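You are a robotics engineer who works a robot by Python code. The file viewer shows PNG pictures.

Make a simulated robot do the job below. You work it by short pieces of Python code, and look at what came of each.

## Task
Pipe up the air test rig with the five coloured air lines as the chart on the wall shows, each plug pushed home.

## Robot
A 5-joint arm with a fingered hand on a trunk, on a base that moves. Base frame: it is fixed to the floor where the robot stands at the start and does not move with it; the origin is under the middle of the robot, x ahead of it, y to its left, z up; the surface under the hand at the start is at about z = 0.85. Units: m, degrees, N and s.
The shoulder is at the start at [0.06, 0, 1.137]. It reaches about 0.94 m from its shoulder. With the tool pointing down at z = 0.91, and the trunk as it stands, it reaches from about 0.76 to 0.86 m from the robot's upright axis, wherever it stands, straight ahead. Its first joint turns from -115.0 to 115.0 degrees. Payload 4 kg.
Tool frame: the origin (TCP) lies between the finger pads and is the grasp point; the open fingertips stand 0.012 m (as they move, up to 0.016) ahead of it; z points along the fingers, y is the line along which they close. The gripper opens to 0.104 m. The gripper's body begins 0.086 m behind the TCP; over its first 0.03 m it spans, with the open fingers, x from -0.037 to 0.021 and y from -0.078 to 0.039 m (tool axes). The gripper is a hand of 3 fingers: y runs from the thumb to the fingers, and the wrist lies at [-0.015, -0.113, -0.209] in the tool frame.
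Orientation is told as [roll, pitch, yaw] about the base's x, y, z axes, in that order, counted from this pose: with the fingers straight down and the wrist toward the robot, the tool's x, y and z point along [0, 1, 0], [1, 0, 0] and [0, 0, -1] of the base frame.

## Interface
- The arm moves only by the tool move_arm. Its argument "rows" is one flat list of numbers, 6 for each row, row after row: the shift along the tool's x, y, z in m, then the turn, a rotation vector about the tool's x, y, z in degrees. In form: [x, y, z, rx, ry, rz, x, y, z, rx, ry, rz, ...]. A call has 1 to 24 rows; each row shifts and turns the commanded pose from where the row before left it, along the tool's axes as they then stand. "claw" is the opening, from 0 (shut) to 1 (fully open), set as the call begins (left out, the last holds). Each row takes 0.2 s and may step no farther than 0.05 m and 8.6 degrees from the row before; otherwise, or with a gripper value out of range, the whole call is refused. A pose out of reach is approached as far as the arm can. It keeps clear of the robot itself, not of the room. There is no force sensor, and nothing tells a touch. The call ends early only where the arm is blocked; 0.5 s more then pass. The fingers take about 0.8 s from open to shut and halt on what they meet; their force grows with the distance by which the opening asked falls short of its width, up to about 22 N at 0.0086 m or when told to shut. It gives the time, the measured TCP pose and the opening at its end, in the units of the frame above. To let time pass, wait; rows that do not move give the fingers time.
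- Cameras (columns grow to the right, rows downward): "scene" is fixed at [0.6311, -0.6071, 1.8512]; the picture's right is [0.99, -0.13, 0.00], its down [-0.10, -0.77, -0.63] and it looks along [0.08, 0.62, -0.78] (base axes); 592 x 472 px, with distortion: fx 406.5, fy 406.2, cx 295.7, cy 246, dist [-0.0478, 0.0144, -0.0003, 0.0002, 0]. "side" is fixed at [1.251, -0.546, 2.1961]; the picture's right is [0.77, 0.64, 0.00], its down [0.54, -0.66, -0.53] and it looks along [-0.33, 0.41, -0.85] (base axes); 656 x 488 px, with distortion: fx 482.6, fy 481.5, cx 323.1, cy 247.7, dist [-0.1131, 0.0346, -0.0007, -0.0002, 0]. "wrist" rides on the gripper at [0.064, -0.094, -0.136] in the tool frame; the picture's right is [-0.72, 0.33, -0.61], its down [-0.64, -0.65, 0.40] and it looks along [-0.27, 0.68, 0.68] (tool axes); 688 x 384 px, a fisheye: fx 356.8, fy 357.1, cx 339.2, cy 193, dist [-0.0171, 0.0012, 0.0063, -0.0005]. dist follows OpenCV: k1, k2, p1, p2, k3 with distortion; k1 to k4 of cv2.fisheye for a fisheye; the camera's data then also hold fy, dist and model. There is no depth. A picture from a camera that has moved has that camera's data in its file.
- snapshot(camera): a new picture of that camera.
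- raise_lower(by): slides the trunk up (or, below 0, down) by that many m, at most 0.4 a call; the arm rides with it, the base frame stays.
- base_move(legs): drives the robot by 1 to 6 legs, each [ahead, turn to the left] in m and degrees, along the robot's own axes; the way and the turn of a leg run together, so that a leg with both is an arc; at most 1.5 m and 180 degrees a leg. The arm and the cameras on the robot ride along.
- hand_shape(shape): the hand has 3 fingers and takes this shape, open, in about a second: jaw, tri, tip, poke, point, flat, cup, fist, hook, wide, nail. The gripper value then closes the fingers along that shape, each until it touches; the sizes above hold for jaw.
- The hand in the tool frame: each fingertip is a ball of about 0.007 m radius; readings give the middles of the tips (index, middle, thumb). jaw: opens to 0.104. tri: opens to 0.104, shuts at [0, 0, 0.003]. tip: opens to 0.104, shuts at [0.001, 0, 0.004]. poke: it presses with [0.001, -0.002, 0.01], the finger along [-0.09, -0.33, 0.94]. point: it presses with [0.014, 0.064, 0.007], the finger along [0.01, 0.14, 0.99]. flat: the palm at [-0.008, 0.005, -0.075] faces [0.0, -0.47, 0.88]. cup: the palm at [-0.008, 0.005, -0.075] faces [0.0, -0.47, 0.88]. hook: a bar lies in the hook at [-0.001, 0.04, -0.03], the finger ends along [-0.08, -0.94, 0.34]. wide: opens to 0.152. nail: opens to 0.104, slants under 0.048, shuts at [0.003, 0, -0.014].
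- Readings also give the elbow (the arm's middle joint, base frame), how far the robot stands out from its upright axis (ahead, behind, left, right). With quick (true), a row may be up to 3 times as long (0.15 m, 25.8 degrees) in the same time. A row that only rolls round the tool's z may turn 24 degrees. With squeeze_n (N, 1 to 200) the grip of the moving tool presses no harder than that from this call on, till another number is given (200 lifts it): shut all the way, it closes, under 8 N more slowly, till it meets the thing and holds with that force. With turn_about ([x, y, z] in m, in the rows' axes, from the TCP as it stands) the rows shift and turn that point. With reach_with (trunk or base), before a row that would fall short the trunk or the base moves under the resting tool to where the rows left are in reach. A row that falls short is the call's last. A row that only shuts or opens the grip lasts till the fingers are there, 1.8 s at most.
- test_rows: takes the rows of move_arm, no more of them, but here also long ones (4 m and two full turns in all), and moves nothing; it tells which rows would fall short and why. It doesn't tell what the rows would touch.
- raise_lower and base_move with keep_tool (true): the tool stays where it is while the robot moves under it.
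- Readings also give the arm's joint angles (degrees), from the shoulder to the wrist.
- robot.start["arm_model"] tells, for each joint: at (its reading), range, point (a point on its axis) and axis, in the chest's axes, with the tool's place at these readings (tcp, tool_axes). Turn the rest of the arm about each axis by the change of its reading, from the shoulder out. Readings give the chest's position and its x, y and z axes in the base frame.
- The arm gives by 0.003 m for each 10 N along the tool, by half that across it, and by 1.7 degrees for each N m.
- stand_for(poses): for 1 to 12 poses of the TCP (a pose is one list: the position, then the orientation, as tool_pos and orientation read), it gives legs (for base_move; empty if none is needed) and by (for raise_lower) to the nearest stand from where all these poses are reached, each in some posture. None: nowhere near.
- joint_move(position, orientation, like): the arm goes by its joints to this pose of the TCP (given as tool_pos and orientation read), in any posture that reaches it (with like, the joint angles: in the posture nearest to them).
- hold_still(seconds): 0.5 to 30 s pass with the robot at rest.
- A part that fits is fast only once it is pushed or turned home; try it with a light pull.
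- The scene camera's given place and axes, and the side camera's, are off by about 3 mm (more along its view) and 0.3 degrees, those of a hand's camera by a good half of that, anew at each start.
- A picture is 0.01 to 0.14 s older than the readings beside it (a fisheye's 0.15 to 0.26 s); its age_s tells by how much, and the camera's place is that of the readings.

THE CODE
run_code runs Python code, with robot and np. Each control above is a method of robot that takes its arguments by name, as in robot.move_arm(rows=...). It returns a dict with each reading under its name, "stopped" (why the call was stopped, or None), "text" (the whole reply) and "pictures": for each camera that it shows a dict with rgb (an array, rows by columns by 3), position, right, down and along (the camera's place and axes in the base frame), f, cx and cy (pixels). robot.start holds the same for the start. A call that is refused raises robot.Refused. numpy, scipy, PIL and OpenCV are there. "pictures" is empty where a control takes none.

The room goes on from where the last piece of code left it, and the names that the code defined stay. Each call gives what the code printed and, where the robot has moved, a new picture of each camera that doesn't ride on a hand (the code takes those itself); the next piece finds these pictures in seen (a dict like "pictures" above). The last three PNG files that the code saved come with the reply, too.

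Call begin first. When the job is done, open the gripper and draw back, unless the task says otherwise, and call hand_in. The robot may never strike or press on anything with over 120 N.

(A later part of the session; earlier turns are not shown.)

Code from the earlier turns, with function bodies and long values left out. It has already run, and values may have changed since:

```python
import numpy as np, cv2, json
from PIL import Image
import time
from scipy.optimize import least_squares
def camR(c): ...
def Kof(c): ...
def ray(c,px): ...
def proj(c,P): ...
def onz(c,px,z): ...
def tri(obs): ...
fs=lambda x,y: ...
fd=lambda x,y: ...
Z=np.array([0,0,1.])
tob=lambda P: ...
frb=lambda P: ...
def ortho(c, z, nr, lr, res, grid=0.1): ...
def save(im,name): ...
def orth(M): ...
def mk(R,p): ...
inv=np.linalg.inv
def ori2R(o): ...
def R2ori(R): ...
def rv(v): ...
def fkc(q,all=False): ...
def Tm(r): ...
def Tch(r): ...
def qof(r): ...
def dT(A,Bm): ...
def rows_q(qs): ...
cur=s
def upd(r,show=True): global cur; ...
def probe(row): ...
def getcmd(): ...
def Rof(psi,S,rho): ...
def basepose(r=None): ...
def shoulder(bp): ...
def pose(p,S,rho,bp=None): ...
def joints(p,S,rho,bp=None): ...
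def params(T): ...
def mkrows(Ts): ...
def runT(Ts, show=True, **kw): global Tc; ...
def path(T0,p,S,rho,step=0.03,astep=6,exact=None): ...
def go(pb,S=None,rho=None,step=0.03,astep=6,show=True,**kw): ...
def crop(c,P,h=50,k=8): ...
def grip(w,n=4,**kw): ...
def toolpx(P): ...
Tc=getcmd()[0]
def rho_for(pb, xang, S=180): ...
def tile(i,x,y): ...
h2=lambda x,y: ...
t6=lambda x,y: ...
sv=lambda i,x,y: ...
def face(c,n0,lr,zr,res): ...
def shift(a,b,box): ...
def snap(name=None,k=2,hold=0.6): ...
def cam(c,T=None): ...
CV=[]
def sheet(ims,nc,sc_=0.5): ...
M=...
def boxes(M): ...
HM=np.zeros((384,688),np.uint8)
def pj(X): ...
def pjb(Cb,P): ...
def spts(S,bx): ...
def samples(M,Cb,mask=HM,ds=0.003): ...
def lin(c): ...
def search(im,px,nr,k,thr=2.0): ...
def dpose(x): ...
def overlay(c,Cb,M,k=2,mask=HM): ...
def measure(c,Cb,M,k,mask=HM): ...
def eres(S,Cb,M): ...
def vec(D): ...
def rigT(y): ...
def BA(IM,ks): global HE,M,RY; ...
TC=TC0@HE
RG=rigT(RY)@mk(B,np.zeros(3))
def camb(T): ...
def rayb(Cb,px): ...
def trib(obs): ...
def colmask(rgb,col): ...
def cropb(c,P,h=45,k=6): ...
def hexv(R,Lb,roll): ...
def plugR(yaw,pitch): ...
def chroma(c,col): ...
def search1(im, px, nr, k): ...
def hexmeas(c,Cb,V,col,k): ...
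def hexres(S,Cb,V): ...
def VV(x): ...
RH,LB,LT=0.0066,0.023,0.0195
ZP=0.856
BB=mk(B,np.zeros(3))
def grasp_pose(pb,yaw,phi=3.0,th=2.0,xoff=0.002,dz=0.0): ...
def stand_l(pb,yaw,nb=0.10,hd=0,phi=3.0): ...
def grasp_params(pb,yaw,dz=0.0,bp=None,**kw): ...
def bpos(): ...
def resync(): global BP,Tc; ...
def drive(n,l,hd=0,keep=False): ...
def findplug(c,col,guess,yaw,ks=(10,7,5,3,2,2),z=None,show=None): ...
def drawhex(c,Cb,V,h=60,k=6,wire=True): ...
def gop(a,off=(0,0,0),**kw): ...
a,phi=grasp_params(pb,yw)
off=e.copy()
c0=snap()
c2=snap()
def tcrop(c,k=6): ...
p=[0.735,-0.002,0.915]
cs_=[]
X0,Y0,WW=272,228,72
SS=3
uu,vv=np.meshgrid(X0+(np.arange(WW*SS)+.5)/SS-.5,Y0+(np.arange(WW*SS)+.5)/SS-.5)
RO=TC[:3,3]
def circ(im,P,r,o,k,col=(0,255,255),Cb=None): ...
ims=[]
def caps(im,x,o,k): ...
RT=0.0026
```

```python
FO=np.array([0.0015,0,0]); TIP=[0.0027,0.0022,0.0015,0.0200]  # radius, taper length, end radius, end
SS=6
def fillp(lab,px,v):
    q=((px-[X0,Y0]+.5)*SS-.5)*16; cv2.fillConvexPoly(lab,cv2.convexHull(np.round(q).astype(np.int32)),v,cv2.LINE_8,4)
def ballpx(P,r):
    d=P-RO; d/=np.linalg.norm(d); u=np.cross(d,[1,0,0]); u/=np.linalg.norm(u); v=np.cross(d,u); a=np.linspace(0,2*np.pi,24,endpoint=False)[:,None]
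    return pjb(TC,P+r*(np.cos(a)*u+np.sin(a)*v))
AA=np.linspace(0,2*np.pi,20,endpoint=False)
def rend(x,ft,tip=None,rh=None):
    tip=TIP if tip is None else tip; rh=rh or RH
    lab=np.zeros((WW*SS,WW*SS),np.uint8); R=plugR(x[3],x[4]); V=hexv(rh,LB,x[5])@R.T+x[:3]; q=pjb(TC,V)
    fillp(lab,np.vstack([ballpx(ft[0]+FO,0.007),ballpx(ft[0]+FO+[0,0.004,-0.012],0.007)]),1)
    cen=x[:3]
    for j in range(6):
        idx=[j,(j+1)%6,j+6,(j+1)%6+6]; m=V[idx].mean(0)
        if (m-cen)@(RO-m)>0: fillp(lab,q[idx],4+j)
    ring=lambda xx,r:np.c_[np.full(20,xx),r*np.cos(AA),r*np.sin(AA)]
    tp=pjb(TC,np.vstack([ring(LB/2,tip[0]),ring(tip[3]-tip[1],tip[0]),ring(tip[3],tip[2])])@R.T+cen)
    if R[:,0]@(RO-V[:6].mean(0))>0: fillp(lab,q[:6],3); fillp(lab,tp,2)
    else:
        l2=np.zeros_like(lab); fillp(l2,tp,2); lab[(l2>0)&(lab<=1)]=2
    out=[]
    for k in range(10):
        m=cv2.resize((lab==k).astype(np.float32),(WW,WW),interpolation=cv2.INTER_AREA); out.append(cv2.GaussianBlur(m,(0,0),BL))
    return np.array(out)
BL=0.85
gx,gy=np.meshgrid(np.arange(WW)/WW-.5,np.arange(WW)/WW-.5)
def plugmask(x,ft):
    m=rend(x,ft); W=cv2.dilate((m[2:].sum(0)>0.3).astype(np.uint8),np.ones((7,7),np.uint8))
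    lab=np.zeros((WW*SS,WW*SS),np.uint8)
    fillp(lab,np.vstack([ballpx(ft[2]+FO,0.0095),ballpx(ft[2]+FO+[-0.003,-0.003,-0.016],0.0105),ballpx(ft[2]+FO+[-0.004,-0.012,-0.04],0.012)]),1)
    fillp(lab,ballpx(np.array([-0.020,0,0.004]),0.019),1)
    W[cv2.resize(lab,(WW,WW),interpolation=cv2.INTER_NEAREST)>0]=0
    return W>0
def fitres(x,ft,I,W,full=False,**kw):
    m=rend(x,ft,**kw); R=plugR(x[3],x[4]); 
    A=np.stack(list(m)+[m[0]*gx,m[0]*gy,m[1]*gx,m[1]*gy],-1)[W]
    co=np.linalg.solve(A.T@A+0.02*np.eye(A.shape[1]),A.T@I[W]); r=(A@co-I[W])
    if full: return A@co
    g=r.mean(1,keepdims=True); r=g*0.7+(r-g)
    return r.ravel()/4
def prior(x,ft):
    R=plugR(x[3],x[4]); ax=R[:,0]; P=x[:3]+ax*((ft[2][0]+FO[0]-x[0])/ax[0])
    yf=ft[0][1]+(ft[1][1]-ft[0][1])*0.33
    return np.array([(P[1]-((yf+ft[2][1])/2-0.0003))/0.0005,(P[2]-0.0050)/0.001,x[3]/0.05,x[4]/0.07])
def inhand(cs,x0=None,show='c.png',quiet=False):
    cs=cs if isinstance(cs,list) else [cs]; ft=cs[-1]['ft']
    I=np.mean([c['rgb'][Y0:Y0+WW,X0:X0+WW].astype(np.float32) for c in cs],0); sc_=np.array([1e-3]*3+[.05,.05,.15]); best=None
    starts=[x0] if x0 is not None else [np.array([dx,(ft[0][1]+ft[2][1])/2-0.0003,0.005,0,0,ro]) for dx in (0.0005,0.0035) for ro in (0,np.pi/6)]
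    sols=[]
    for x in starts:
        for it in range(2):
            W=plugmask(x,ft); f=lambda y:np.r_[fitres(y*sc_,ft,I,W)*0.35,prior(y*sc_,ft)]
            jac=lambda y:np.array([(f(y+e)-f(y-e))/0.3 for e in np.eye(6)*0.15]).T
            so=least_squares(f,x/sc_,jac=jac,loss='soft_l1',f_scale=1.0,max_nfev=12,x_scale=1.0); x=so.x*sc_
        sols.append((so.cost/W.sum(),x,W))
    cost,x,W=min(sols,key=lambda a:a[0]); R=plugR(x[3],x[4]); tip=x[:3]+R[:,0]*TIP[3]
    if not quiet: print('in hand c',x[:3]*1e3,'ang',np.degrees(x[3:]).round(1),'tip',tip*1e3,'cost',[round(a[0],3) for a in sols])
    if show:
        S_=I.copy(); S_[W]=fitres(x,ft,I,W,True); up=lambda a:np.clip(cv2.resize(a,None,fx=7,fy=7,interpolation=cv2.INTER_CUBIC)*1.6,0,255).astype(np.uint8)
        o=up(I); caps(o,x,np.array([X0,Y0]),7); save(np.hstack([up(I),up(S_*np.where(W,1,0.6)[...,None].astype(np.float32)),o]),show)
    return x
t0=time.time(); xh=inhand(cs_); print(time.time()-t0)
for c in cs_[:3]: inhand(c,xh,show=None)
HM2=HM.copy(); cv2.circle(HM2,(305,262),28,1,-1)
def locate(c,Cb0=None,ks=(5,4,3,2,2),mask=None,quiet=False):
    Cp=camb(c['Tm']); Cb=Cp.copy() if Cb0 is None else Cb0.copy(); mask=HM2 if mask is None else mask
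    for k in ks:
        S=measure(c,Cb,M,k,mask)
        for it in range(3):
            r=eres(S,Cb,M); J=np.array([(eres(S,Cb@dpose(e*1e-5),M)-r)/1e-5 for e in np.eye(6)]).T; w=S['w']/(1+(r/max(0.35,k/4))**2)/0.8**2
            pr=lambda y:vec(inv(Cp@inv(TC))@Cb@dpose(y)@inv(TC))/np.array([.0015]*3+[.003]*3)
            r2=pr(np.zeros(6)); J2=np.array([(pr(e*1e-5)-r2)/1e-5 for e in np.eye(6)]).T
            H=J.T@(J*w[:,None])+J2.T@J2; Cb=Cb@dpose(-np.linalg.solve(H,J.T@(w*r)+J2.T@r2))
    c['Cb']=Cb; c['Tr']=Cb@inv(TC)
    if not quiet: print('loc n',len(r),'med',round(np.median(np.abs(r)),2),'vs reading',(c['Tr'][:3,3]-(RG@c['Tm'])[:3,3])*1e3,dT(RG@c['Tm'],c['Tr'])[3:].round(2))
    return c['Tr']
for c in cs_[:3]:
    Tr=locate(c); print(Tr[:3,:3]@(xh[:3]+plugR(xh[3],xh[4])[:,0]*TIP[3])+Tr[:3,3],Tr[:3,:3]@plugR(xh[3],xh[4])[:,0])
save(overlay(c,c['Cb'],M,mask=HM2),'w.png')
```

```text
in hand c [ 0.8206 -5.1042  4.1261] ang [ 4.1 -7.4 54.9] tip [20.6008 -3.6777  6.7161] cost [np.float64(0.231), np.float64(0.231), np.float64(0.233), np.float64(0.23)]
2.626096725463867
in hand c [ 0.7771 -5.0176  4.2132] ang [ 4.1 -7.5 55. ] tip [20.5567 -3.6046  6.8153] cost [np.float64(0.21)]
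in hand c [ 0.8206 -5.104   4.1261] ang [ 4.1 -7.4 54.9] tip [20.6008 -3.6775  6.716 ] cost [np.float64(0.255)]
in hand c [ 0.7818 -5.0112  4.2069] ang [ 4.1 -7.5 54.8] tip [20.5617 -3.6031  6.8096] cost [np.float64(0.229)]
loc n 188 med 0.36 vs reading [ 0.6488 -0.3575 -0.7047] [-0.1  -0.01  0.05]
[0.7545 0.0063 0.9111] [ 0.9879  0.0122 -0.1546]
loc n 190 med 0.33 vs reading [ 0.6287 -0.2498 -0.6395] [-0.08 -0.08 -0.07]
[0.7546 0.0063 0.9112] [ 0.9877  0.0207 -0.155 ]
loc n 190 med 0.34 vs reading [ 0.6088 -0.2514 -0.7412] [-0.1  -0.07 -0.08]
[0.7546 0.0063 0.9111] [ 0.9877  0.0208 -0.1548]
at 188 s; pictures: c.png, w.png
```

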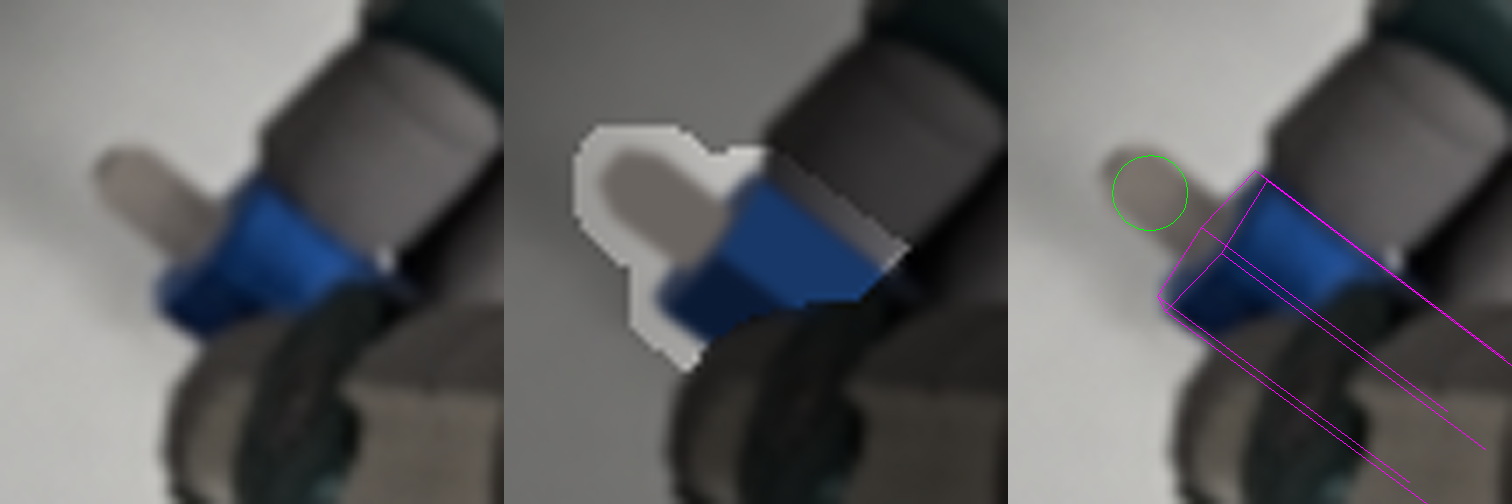

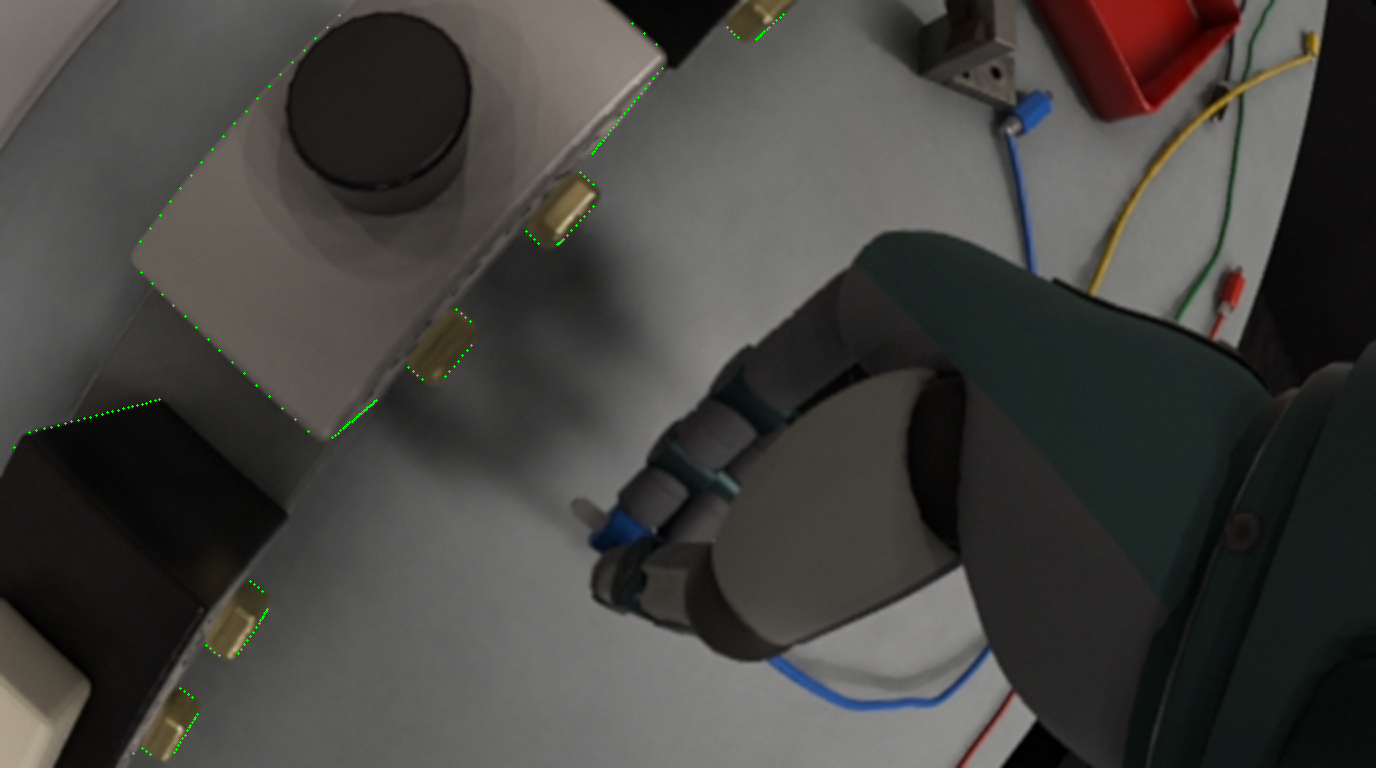

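```python
def axis_of(x): return plugR(x[3],x[4])[:,0]
def tip_of(x): return x[:3]+axis_of(x)*TIP[3]
def ins_params(tipb,ax_t,tip_t,want=(1,0,0)):
    # tool params that put the plug tip at tipb (bench frame) with its axis along want
    want=np.array(want,float); want/=np.linalg.norm(want); tipb=np.array(tipb,float)
    def f(y):
        T=BB@pose(frb(y[:3]),y[3],y[4])[0]; return np.r_[(T[:3,:3]@tip_t+T[:3,3]-tipb)*100,(T[:3,:3]@ax_t-want)]
    p0=tipb-want*0.02; so=least_squares(f,np.r_[p0,178,rho_for(p0,np.degrees(np.arctan2(want[1],want[0])))],x_scale=[.01,.01,.01,10,10]); return frb(so.x[:3]),so.x[3],so.x[4]
class St: pass
I_=St()
def port(k): return np.array([M['nP'],M[k],M['zP']])
def start_ins(k,x):
    I_.k=k; I_.x=x.copy(); I_.ax=axis_of(x)*0.7+0.3*np.array([0.998,0,0.06]); I_.ax/=np.linalg.norm(I_.ax); I_.tip=tip_of(x); I_.off=np.zeros(3); I_.d=None; I_.pics=[]; I_.dz=0.0
def tip_to(d,step=0.004,**kw):
    I_.d=d; a=ins_params(port(I_.k)+[d,0,0]+I_.off,I_.ax,I_.tip); return gop(a,step=step,astep=4,show=False,**kw)
def look(fit=True,show=None,quiet=True):
    c=snap(); Tr=locate(c,quiet=quiet)
    if fit: I_.x=inhand(c,I_.x,show=show,quiet=quiet)
    t=Tr[:3,:3]@tip_of(I_.x)+Tr[:3,3]-port(I_.k); ax=Tr[:3,:3]@axis_of(I_.x); tc=Tr[:3,:3]@I_.tip+Tr[:3,3]-port(I_.k)
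    print('cmd d %.1f'%(I_.d*1e3),'tip-port mm',(t*1e3).round(1),'(rigid',(tc*1e3).round(1),') yaw,pitch',np.degrees(np.arcsin(ax[1:])).round(1),'tip in hand',(tip_of(I_.x)*1e3).round(1),'open',cur['opening'])
    I_.pics.append(c); I_.t=t; return t
def correct(t,gain=1.0): I_.off-=gain*(t-[I_.d,0,I_.dz])
def pcrop(c,k=5): return np.clip(np.array(Image.fromarray(c['rgb']).crop((245,195,355,305)).resize((110*k,110*k),Image.BICUBIC))*1.6,0,255).astype(np.uint8)
start_ins('L',xh); print(ins_params(port('L'),I_.ax,I_.tip))
tip_to(-0.030,0.008); tip_to(-0.018); t=look(quiet=False); correct(t)
tip_to(-0.011); t=look(); correct(t)
tip_to(-0.005); t=look(show='c2.png')
save(sheet([pcrop(c) for c in I_.pics],3,1.0),'c.png'); save(overlay(I_.pics[-1],I_.pics[-1]['Cb'],M,mask=HM2),'w.png')
```

```text
(array([0.638 , 0.4429, 0.9043]), np.float64(172.77572771141024), np.float64(69.74588001414831))
loc n 211 med 0.33 vs reading [ 0.8258 -0.2111 -0.7378] [ 0.06  0.12 -0.12]
in hand c [-0.7514 -3.6167  6.4717] ang [ 3.  -6.5 52.9] tip [19.0951 -2.5874  8.7203] cost [np.float64(0.163)]
cmd d -18.0 tip-port mm [-20.4   1.6  -2.5] (rigid [-19.1   1.4  -0. ] ) yaw,pitch [-0.1 -0.3] tip in hand [19.1 -2.6  8.7] open 0.0028
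cmd d -11.0 tip-port mm [-10.7  -0.4  -0.6] (rigid [-9.2 -0.9  2.6] ) yaw,pitch [ 0.3 -0. ] tip in hand [18.8 -2.3  9.4] open 0.0028
cmd d -5.0 tip-port mm [-4.2 -0.2  2.1] (rigid [-3.2 -0.6  3.9] ) yaw,pitch [ 0.7 -1.3] tip in hand [19.4 -3.1  8.4] open 0.0027
at 194 s; pictures: scene, side, c2.png, c.png, w.png
```

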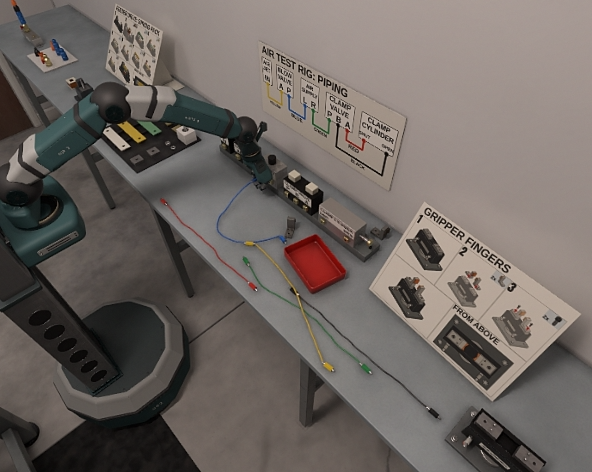

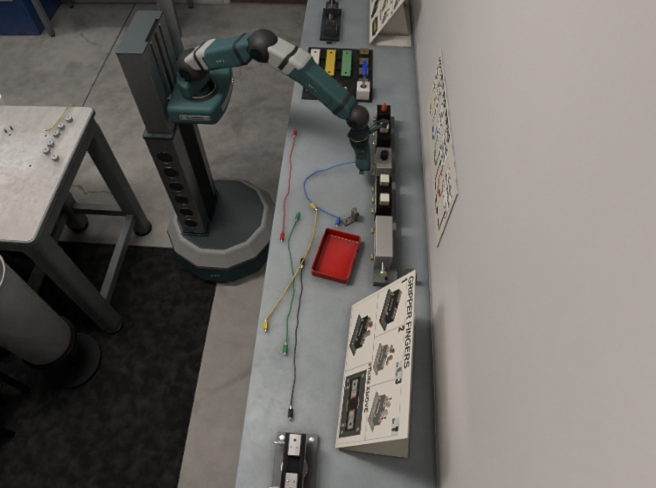

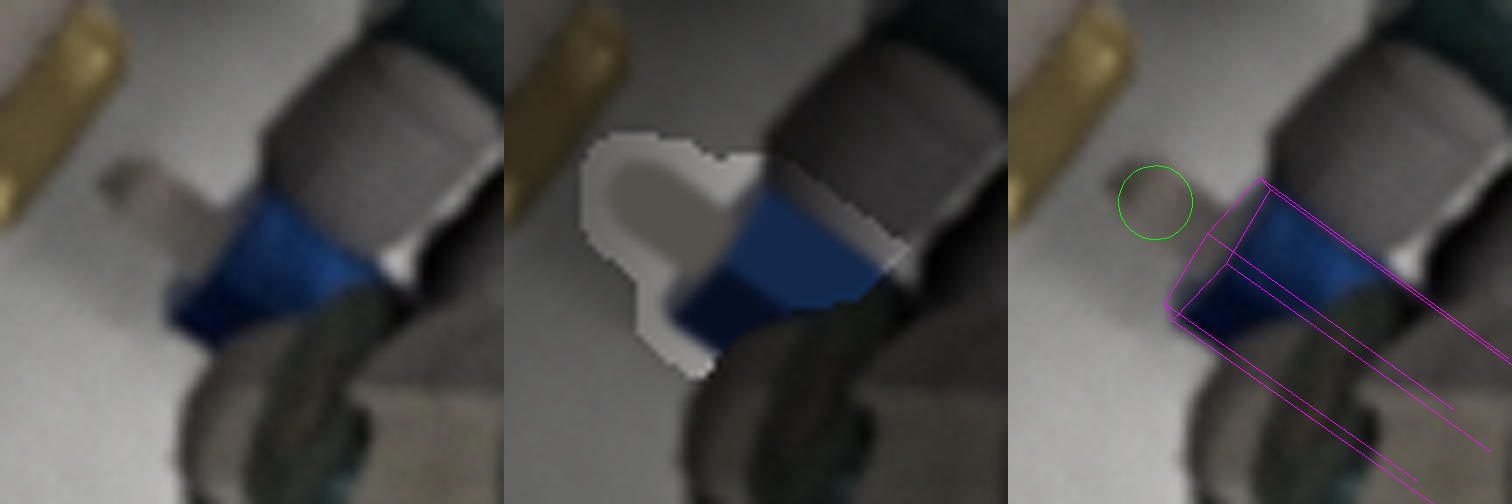

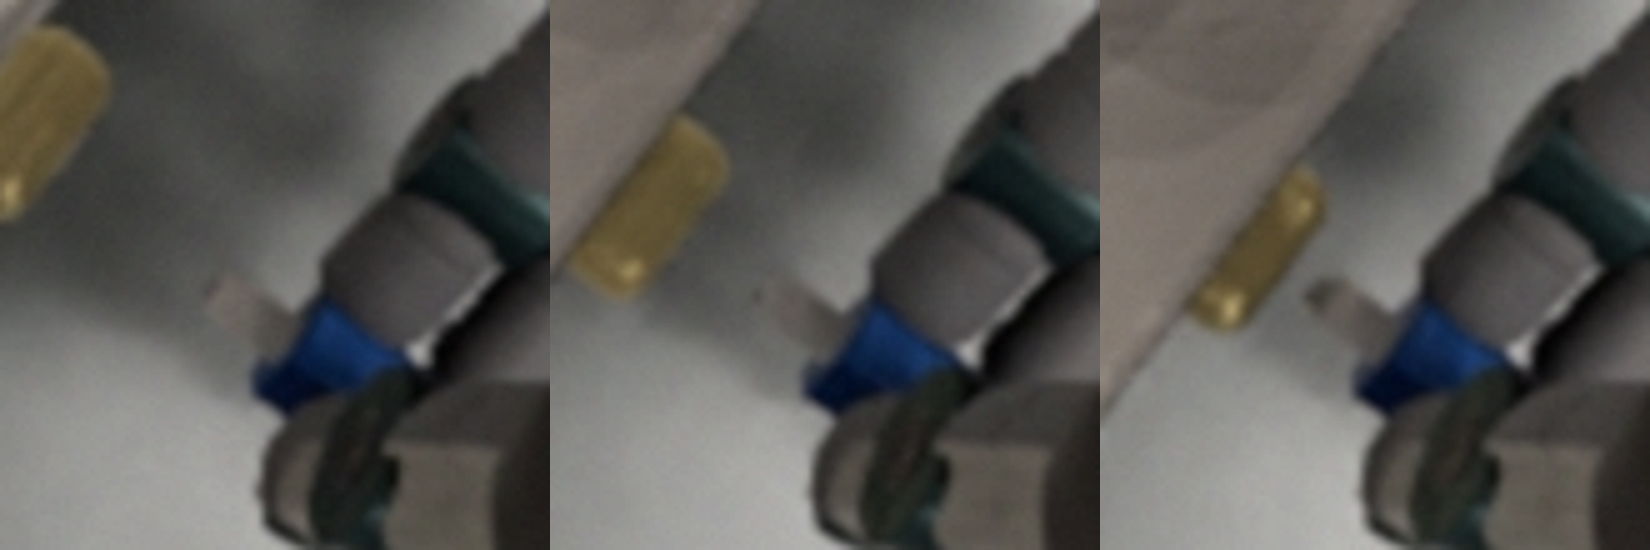

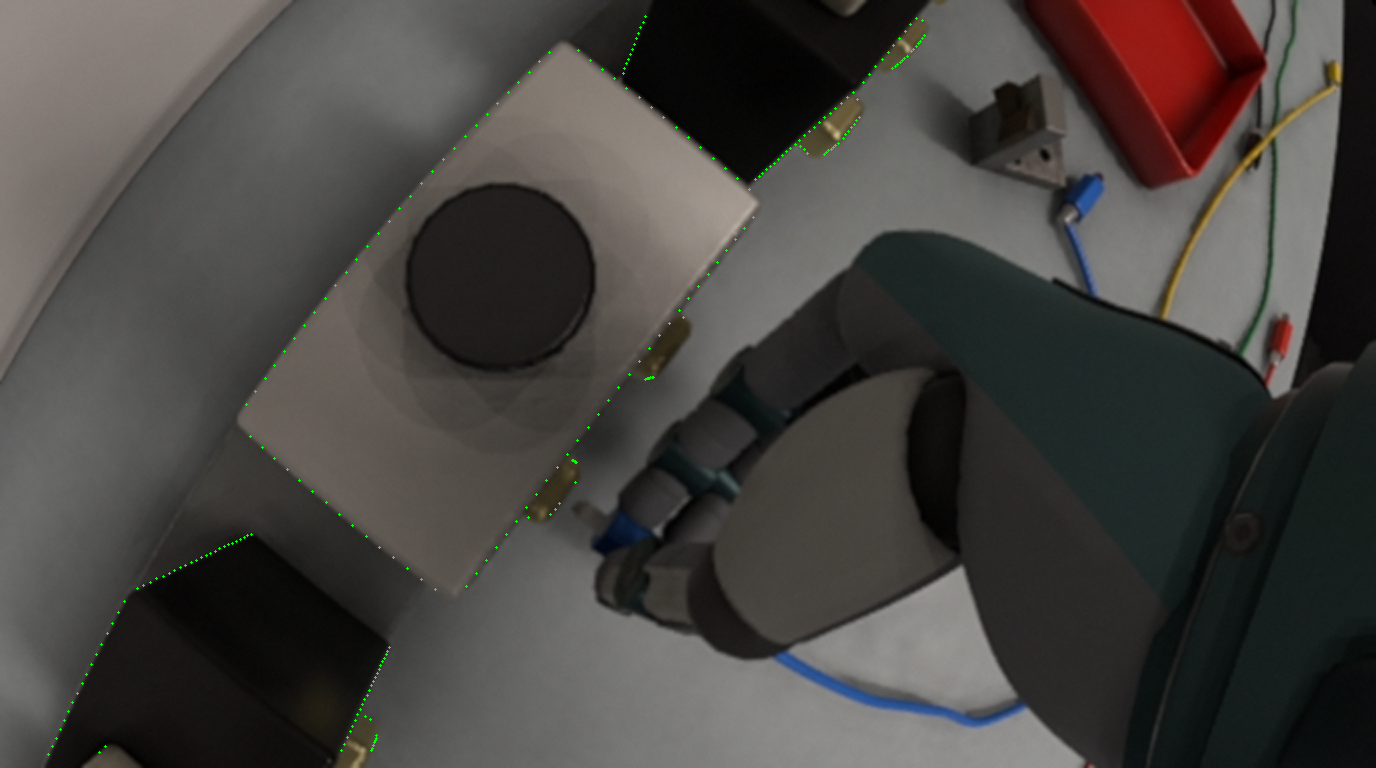

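```python
print(cur['fingertips'])
ZPR=0.0058
def prior(x,ft):
    R=plugR(x[3],x[4]); ax=R[:,0]; P=x[:3]+ax*((ft[2][0]+FO[0]-x[0])/ax[0])
    v=np.array([(P[1]-((ft[0][1]+ft[2][1])/2-0.0003))/0.0005,(P[2]-ZPR)/0.001,x[3]/0.06,(x[4]+0.06)/0.07])
    return np.tile(v*0.7,8)
for c in [c2,cs_[0]]+I_.pics: print(c['ft'].ravel()); x=inhand(c,None,show=None)
I_.x=x
I_.off[2]-=0.0026
tip_to(-0.014); tip_to(-0.008); t=look(); correct(t,0.7); tip_to(-0.003); t=look()
```

```text
[[0.003, 0.0071, 0.0043], [-0.0125, 0.0083, 0.0042], [-0.0025, -0.0132, 0.003]]
[ 0.0036  0.0076  0.0038 -0.0114  0.0068  0.0037  0.0019 -0.0133  0.0037]
in hand c [ 3.4593 -3.2188  6.2142] ang [ 0.2  8.7 -7.1] tip [23.2292 -3.1405  3.1906] cost [np.float64(0.219), np.float64(0.22), np.float64(0.207), np.float64(0.215)]
[ 0.003   0.0071  0.0043 -0.0109  0.0079  0.004  -0.0013 -0.014   0.0029]
in hand c [ 0.0714 -3.8259  6.1242] ang [ 3.8 -6.5 53. ] tip [19.8996 -2.5239  8.3929] cost [np.float64(0.214), np.float64(0.212), np.float64(0.218), np.float64(0.215)]
[ 0.003   0.0071  0.0043 -0.0125  0.0083  0.0042 -0.0025 -0.0132  0.003 ]
in hand c [-0.8484 -3.4982  6.6334] ang [ 3.  -6.3 52.2] tip [19.0035 -2.4725  8.8362] cost [np.float64(0.171), np.float64(0.164), np.float64(0.17), np.float64(0.164)]
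[ 0.003   0.0071  0.0043 -0.0125  0.0083  0.0042 -0.0025 -0.0132  0.003 ]
in hand c [-0.7713 -3.5757  6.4777] ang [ 2.4 -6.4 52.6] tip [19.0883 -2.7403  8.6915] cost [np.float64(0.143), np.float64(0.137), np.float64(0.145), np.float64(0.139)]
[ 0.003   0.0071  0.0043 -0.0125  0.0083  0.0042 -0.0025 -0.0132  0.003 ]
in hand c [-0.648  -3.6676  6.2998] ang [ 2.5 -7.1 53. ] tip [19.1823 -2.8117  8.7548] cost [np.float64(0.165), np.float64(0.162), np.float64(0.165), np.float64(0.162)]
cmd d -8.0 tip-port mm [-8.4  0.2 -2.1] (rigid [-7.4 -0.4  0.2] ) yaw,pitch [0.9 0.4] tip in hand [19.3 -2.9  8.8] open 0.0037
cmd d -3.0 tip-port mm [-2.2 -0.  -0.4] (rigid [-1.1 -0.6  2.1] ) yaw,pitch [ 0.4 -0.3] tip in hand [19.2 -2.8  9. ] open 0.0037
at 197 s; pictures: scene, side
```

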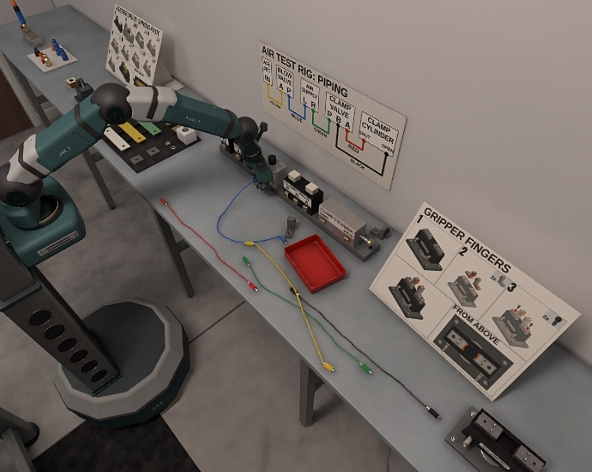

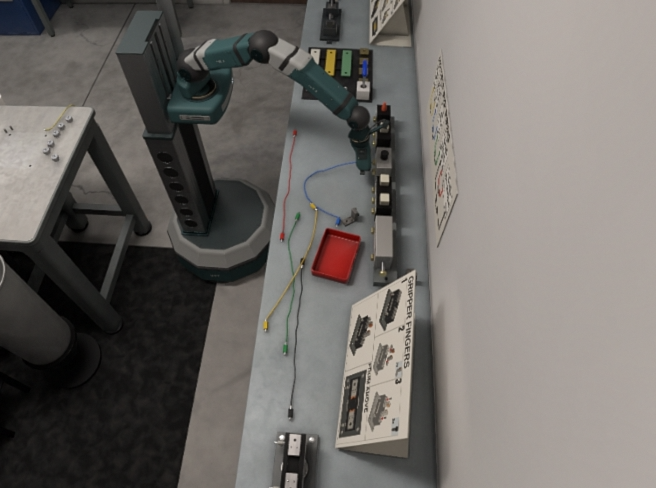

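```python
I_.pics=I_.pics[-1:]
for d in (0.000,0.003):
    tip_to(d,0.002); look(fit=False); print(cur['fingertips'])
save(sheet([pcrop(c) for c in I_.pics],3,1.0),'c.png')
```

```text
cmd d 0.0 tip-port mm [-0.1 -0.1 -0.3] (rigid [ 0.9 -0.7  2.2] ) yaw,pitch [ 0.4 -0.3] tip in hand [19.2 -2.8  9. ] open 0.0037
[[0.005, 0.005, 0.003], [-0.0119, 0.0079, 0.0042], [-0.0026, -0.0109, 0.0029]]
cmd d 3.0 tip-port mm [ 2.9 -0.3 -1.8] (rigid [ 3.9 -0.8  0.7] ) yaw,pitch [ 0.4 -0.3] tip in hand [19.2 -2.8  9. ] open 0.0
[[0.0058, -0.0033, 0.0022], [-0.012, 0.0039, 0.004], [-0.0033, 0.0017, -0.0003]]
at 201 s; pictures: scene, side, c.png
```

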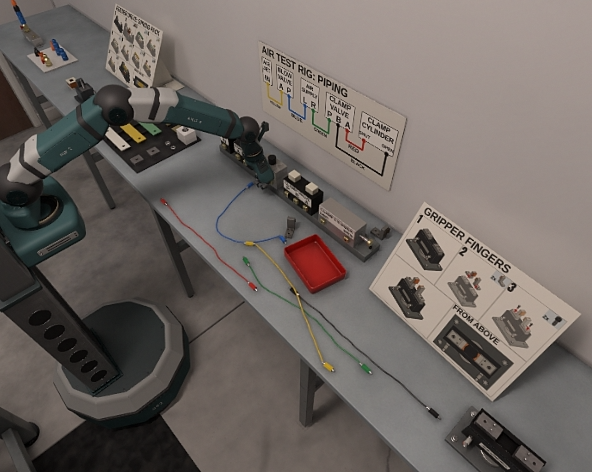

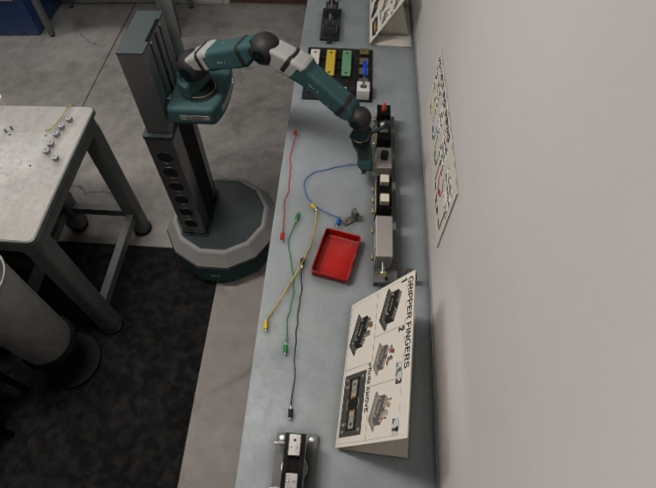

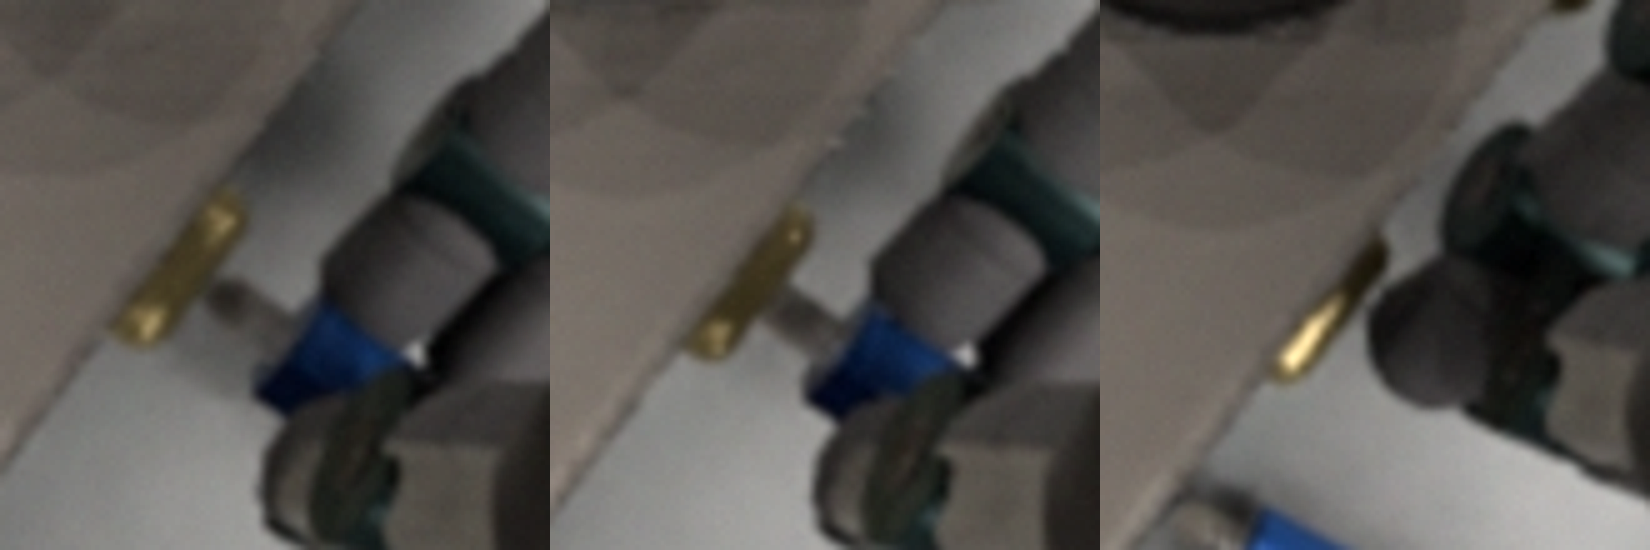

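```python
p,S,rho=params(Tc); go(tob(p)+[-0.03,0,0.02],S,rho,show=False); grip(0.03)
p=[0.68,0.0,0.99]; go(p,180,rho_for(p,0),show=False); ca=snap()
p=[0.66,-0.17,0.99]; go(p,180,rho_for(p,-20),show=False); cb=snap()
def worth(c,nr,lr,res=0.0005,z=None,grid=0.05):
    d=cam(c); im=ortho(d,ZP if z is None else z,nr,lr,res,grid); return np.clip(im*1.3,0,255).astype(np.uint8)
save(np.vstack([worth(c,(0.48,0.84),(-0.40,0.25)) for c in (ca,cb)]),'c.png')
```

```text
open 0.0304 [[0.0058, 0.0226, 0.0037], [-0.011, 0.0219, 0.0047], [-0.0008, -0.0234, 0.0027]]
at 208 s; pictures: scene, side, c.png
```

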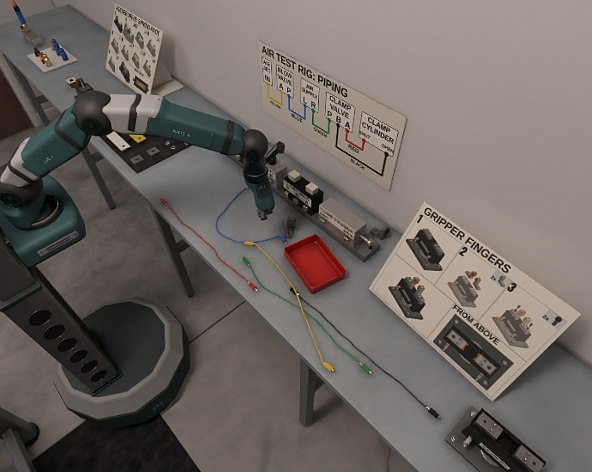

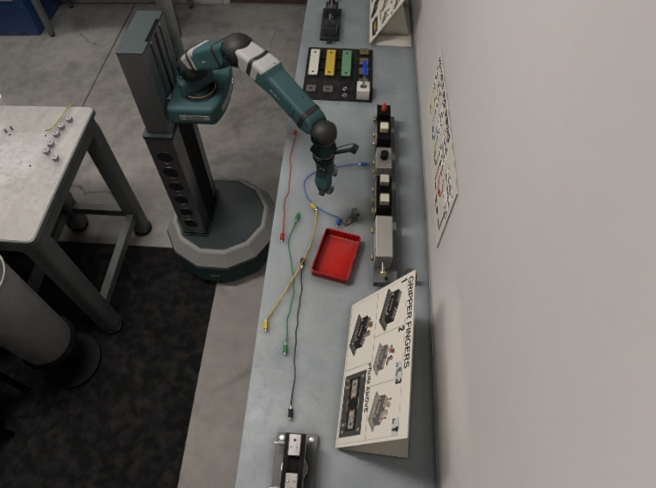

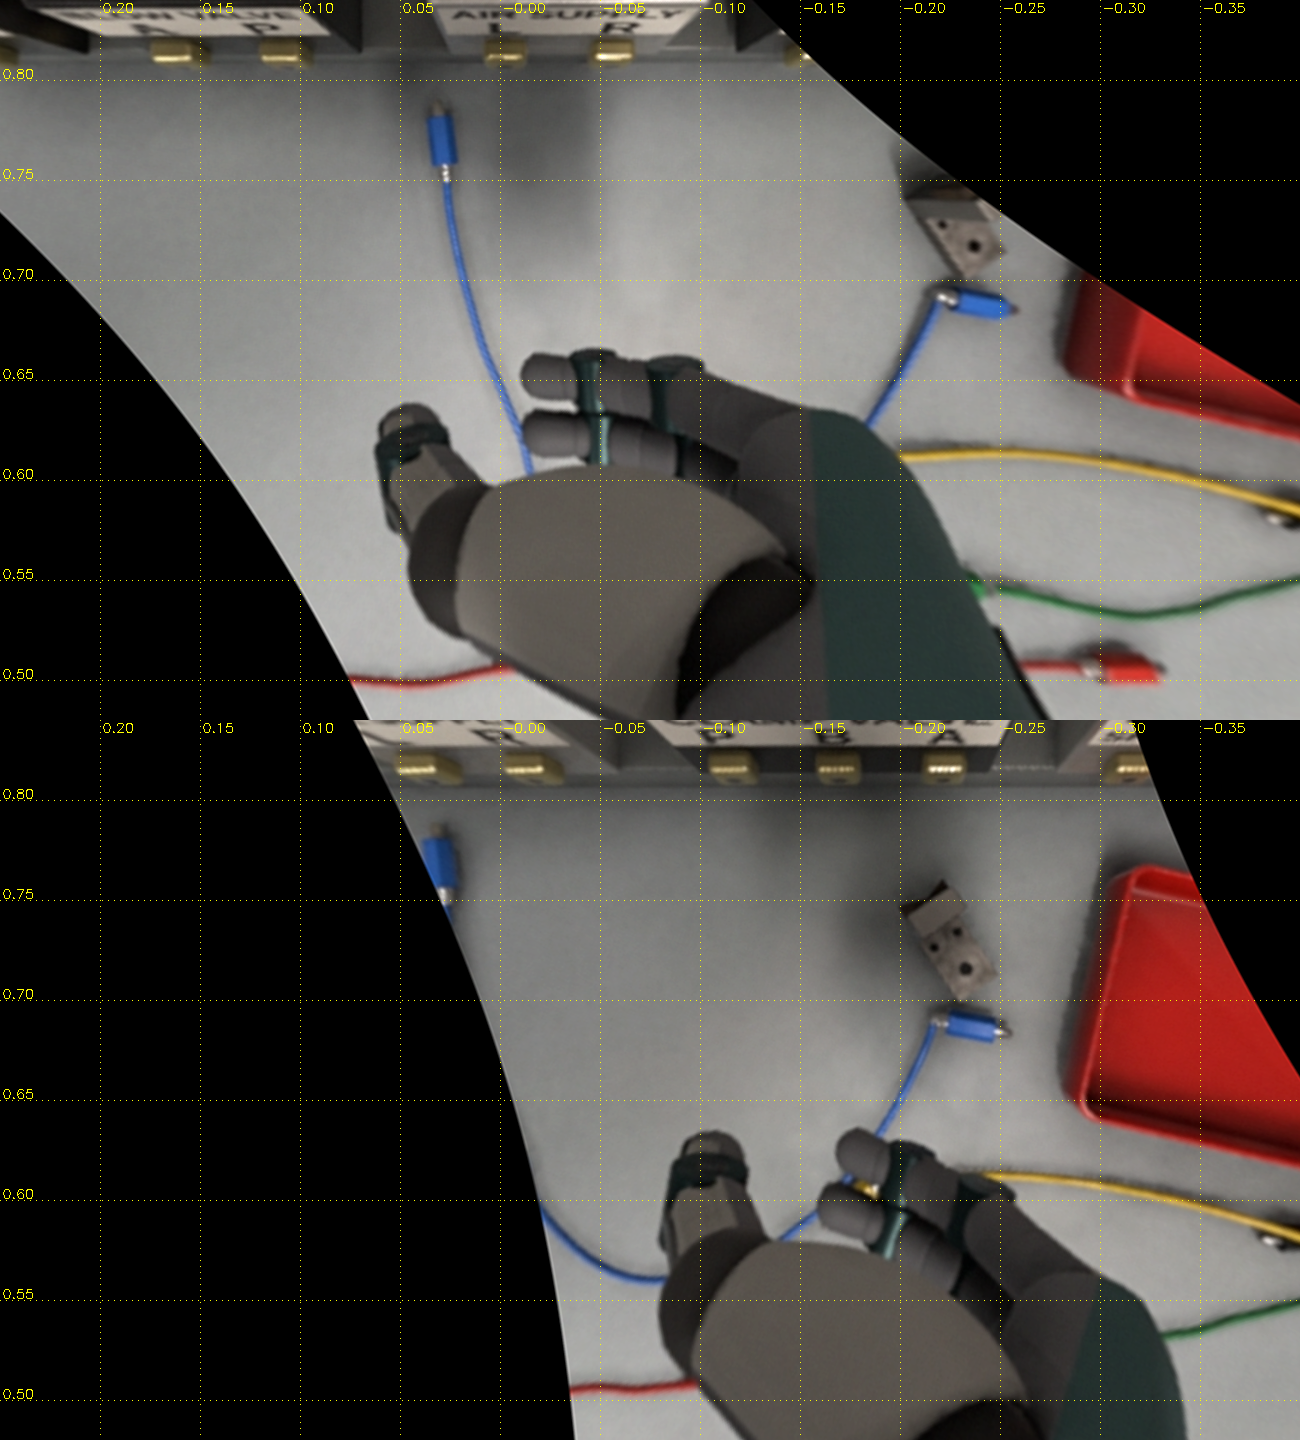

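```python
pb,yw=findplug(ca,'blue',[0.77,0.03],3)
def push_pose(pc,yaw,gap,zb):
    # hand upright, finger pair beside the plug (on its right when looking along it)
    x=np.array([np.cos(np.radians(yaw)),np.sin(np.radians(yaw)),0]); rt=np.cross(x,Z)
    ft=np.array(cur['fingertips']); m=(ft[0]+ft[1])/2+FO; tgt=np.r_[pc,zb]+rt*gap
    p=tgt.copy()
    for i in range(3):
        rho=rho_for(p,yaw); T=BB@pose(frb(p),180,rho)[0]; p=tgt-T[:3,:3]@m
    return p,rho
p,rho=push_pose(pb-[0.002,0],yw,0.022,0.864); print(p,rho)
go([0.74,p[1],0.96],180,rho,show=False); go(p+[-0.012,0,0.02],180,rho,show=False); go(p,180,rho,step=0.008); c=snap('w.png'); print(BB@c['Tm']@np.c_[c['ft'],np.ones(3)].T)
```

```text
plug blue [0.7697 0.029 ] 7.6 res 0.26 56
[0.7697 0.0224 0.8807] 63.18215595388946
t 212.3 tcp(b) [0.77   0.0213 0.8815] ori [-0.1, 37.1, -47.4] q [19.1 61.2 59.5 59.2 63.4] open 0.0305 base(b) [0.0944 0.1963] -0.3 chz 1.1378  
[[0.777  0.7609 0.7666]
 [0.0076 0.0055 0.0415]
 [0.8679 0.8656 0.8945]
 [1.     1.     1.    ]]
at 213 s; pictures: scene, side, w.png
```

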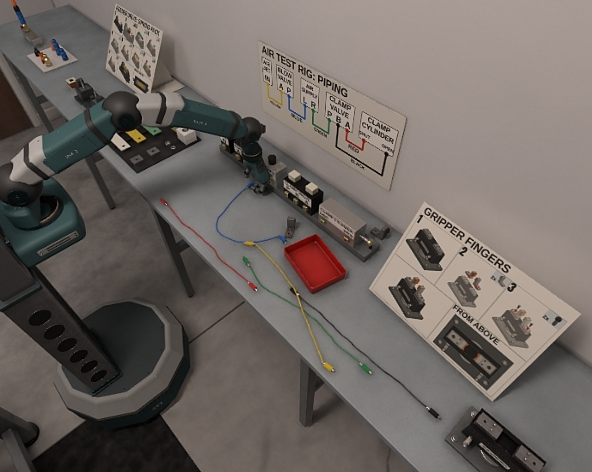

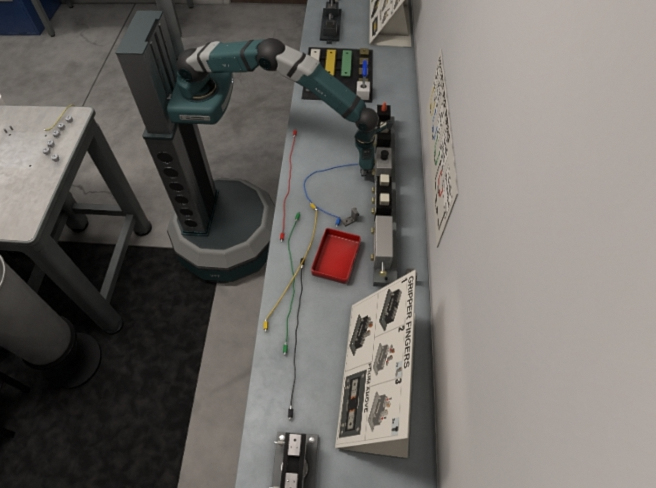

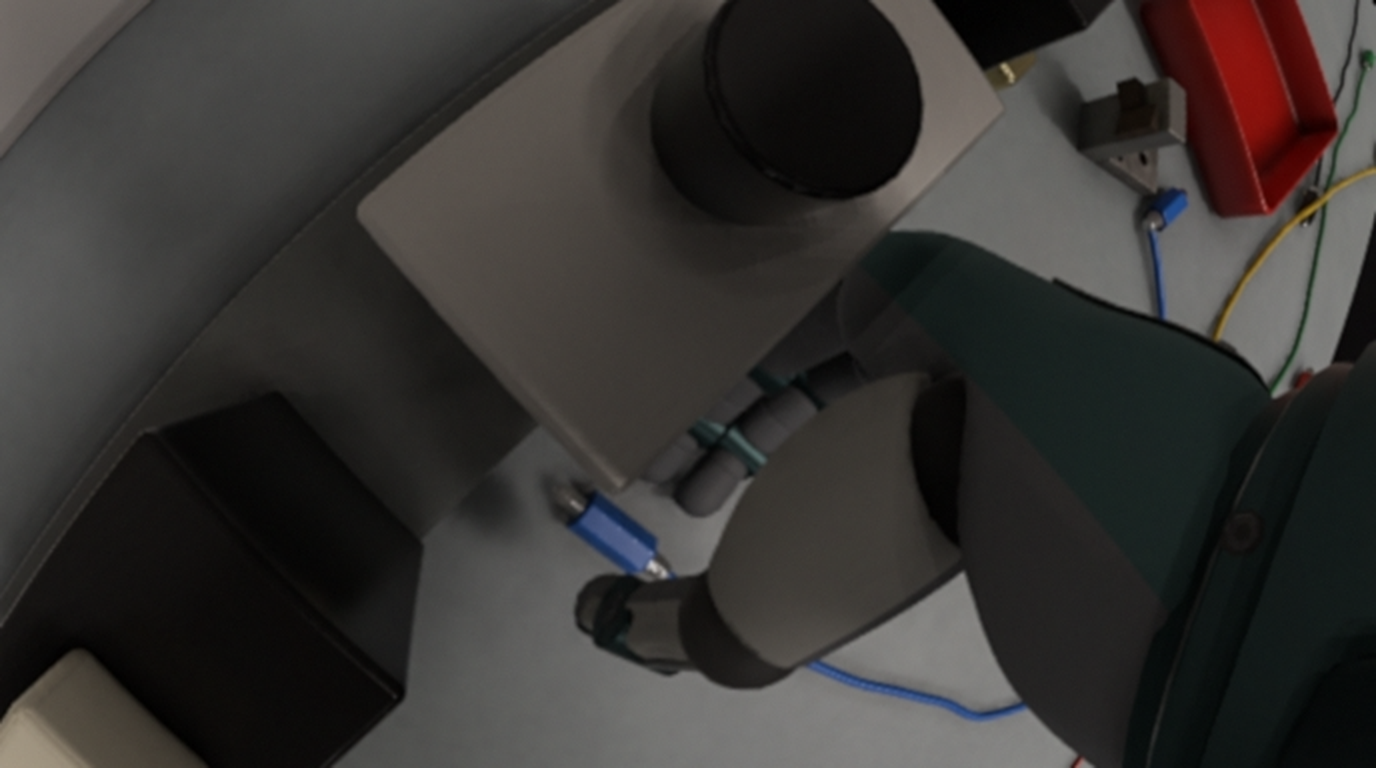

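```python
r_=0.17; a0=np.radians(yw); C=pb-r_*np.array([np.cos(a0),np.sin(a0)])
ims=[]
p,rho=push_pose(pb-[0.002,0],yw,0.022,0.861); go(p,180,rho,show=False)
def arc(a1,a2):
    Ts=[]
    for a in np.arange(a1,a2+.01,2.0):
        ar=np.radians(a); p,rho=push_pose(C+(r_-0.002)*np.array([np.cos(ar),np.sin(ar)]),a,0.013,0.861); Ts.append(pose(frb(p),180,rho)[0])
    runT(Ts,show=False)
for a1,a2 in ((8,24),(26,50),(52,76)):
    arc(a1,a2); c=snap(); ims.append(c['rgb'][150:384,200:560])
save(sheet(ims,3,1.6),'c.png')
```

```text
at 224 s; pictures: scene, side, c.png
```

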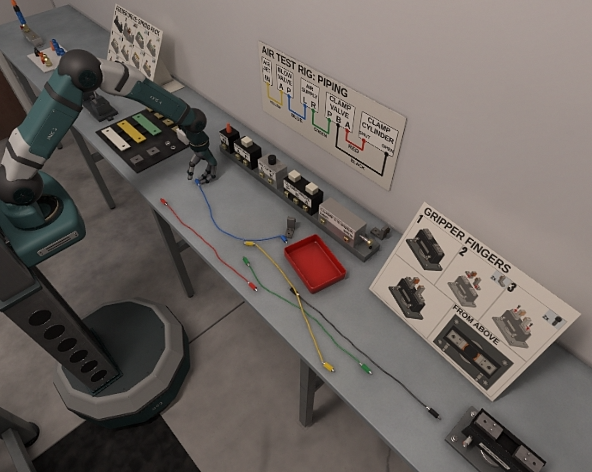

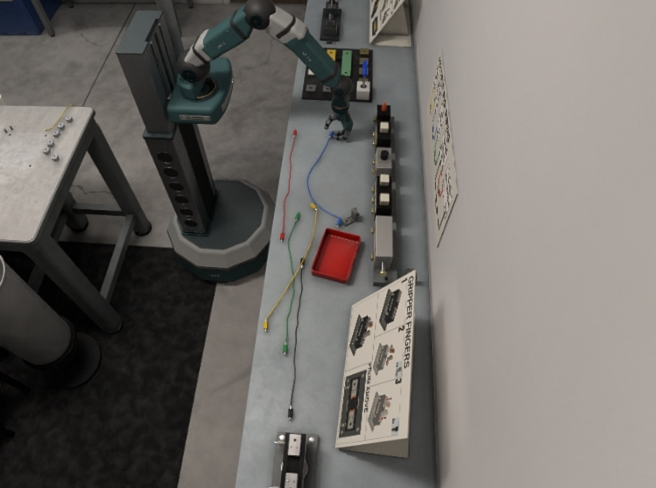

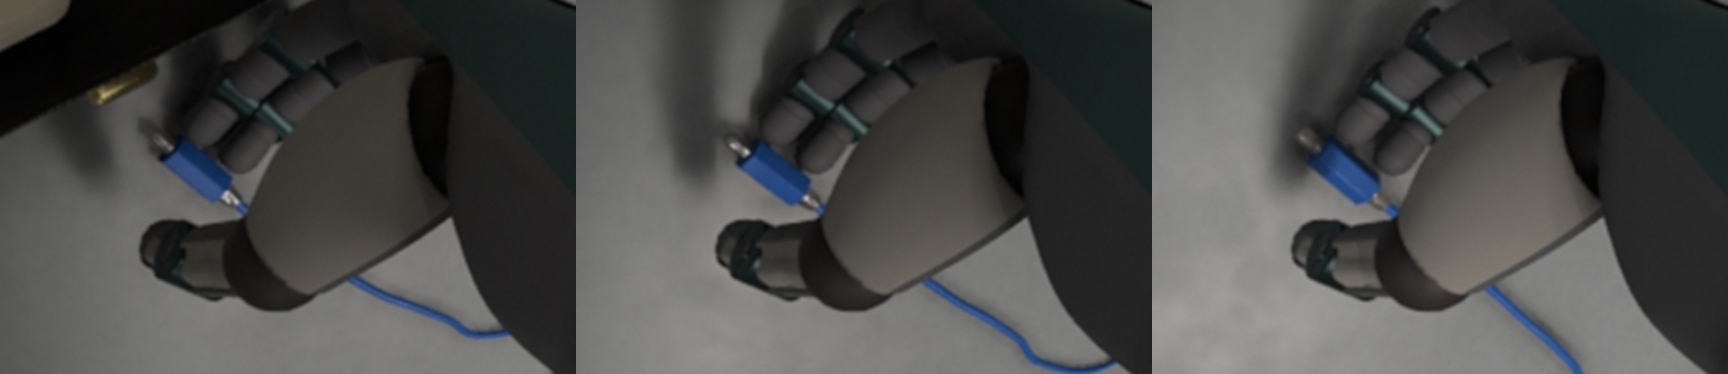

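```python
arc(78,88); p,S,rho=params(Tc); go(tob(p)+[0.006,0,0.0],S,rho,show=False); go(tob(p)+[0.006,-0.01,0.04],S,rho,show=False); c=snap(); pb,yw=findplug(c,'blue',C+r_*np.array([0.03,1]),88)
a,phi=grasp_params(pb,yw,th=0); print(phi)
gop(a,(0,-0.02,0.05),show=False)
upd(robot.hand_shape(shape='nail'),False); resync()
ims=[]
for w_ in (0.040,0.024,0.012,0.004):
    grip(w_); c=snap(); im=np.clip(np.array(Image.fromarray(c['rgb']).crop((280,190,440,370)).resize((480,540),Image.BICUBIC))*1.6,0,255).astype(np.uint8)
    for P in c['ft'][[0,2]]: circ(im,P+FO,0.007,np.array([280,190]),3)
    ims.append(im)
save(np.hstack(ims),'c.png')
```

```text
plug blue [0.6074 0.1808] 76.8 res 0.24 64
6.2727729882270005
open 0.0401 [[0.0004, 0.0269, -0.0134], [-0.009, -0.0043, -0.0471], [0.0022, -0.0281, -0.0141]]
open 0.0246 [[0.0021, 0.0192, -0.0143], [-0.009, -0.0043, -0.0471], [0.0018, -0.0198, -0.0146]]
open 0.0116 [[0.0031, 0.0133, -0.0144], [-0.009, -0.0043, -0.0471], [0.0026, -0.0137, -0.0148]]
open 0.0039 [[0.0041, 0.0098, -0.0135], [-0.009, -0.0043, -0.0471], [0.0032, -0.0101, -0.0154]]
at 241 s; pictures: scene, side, c.png
```

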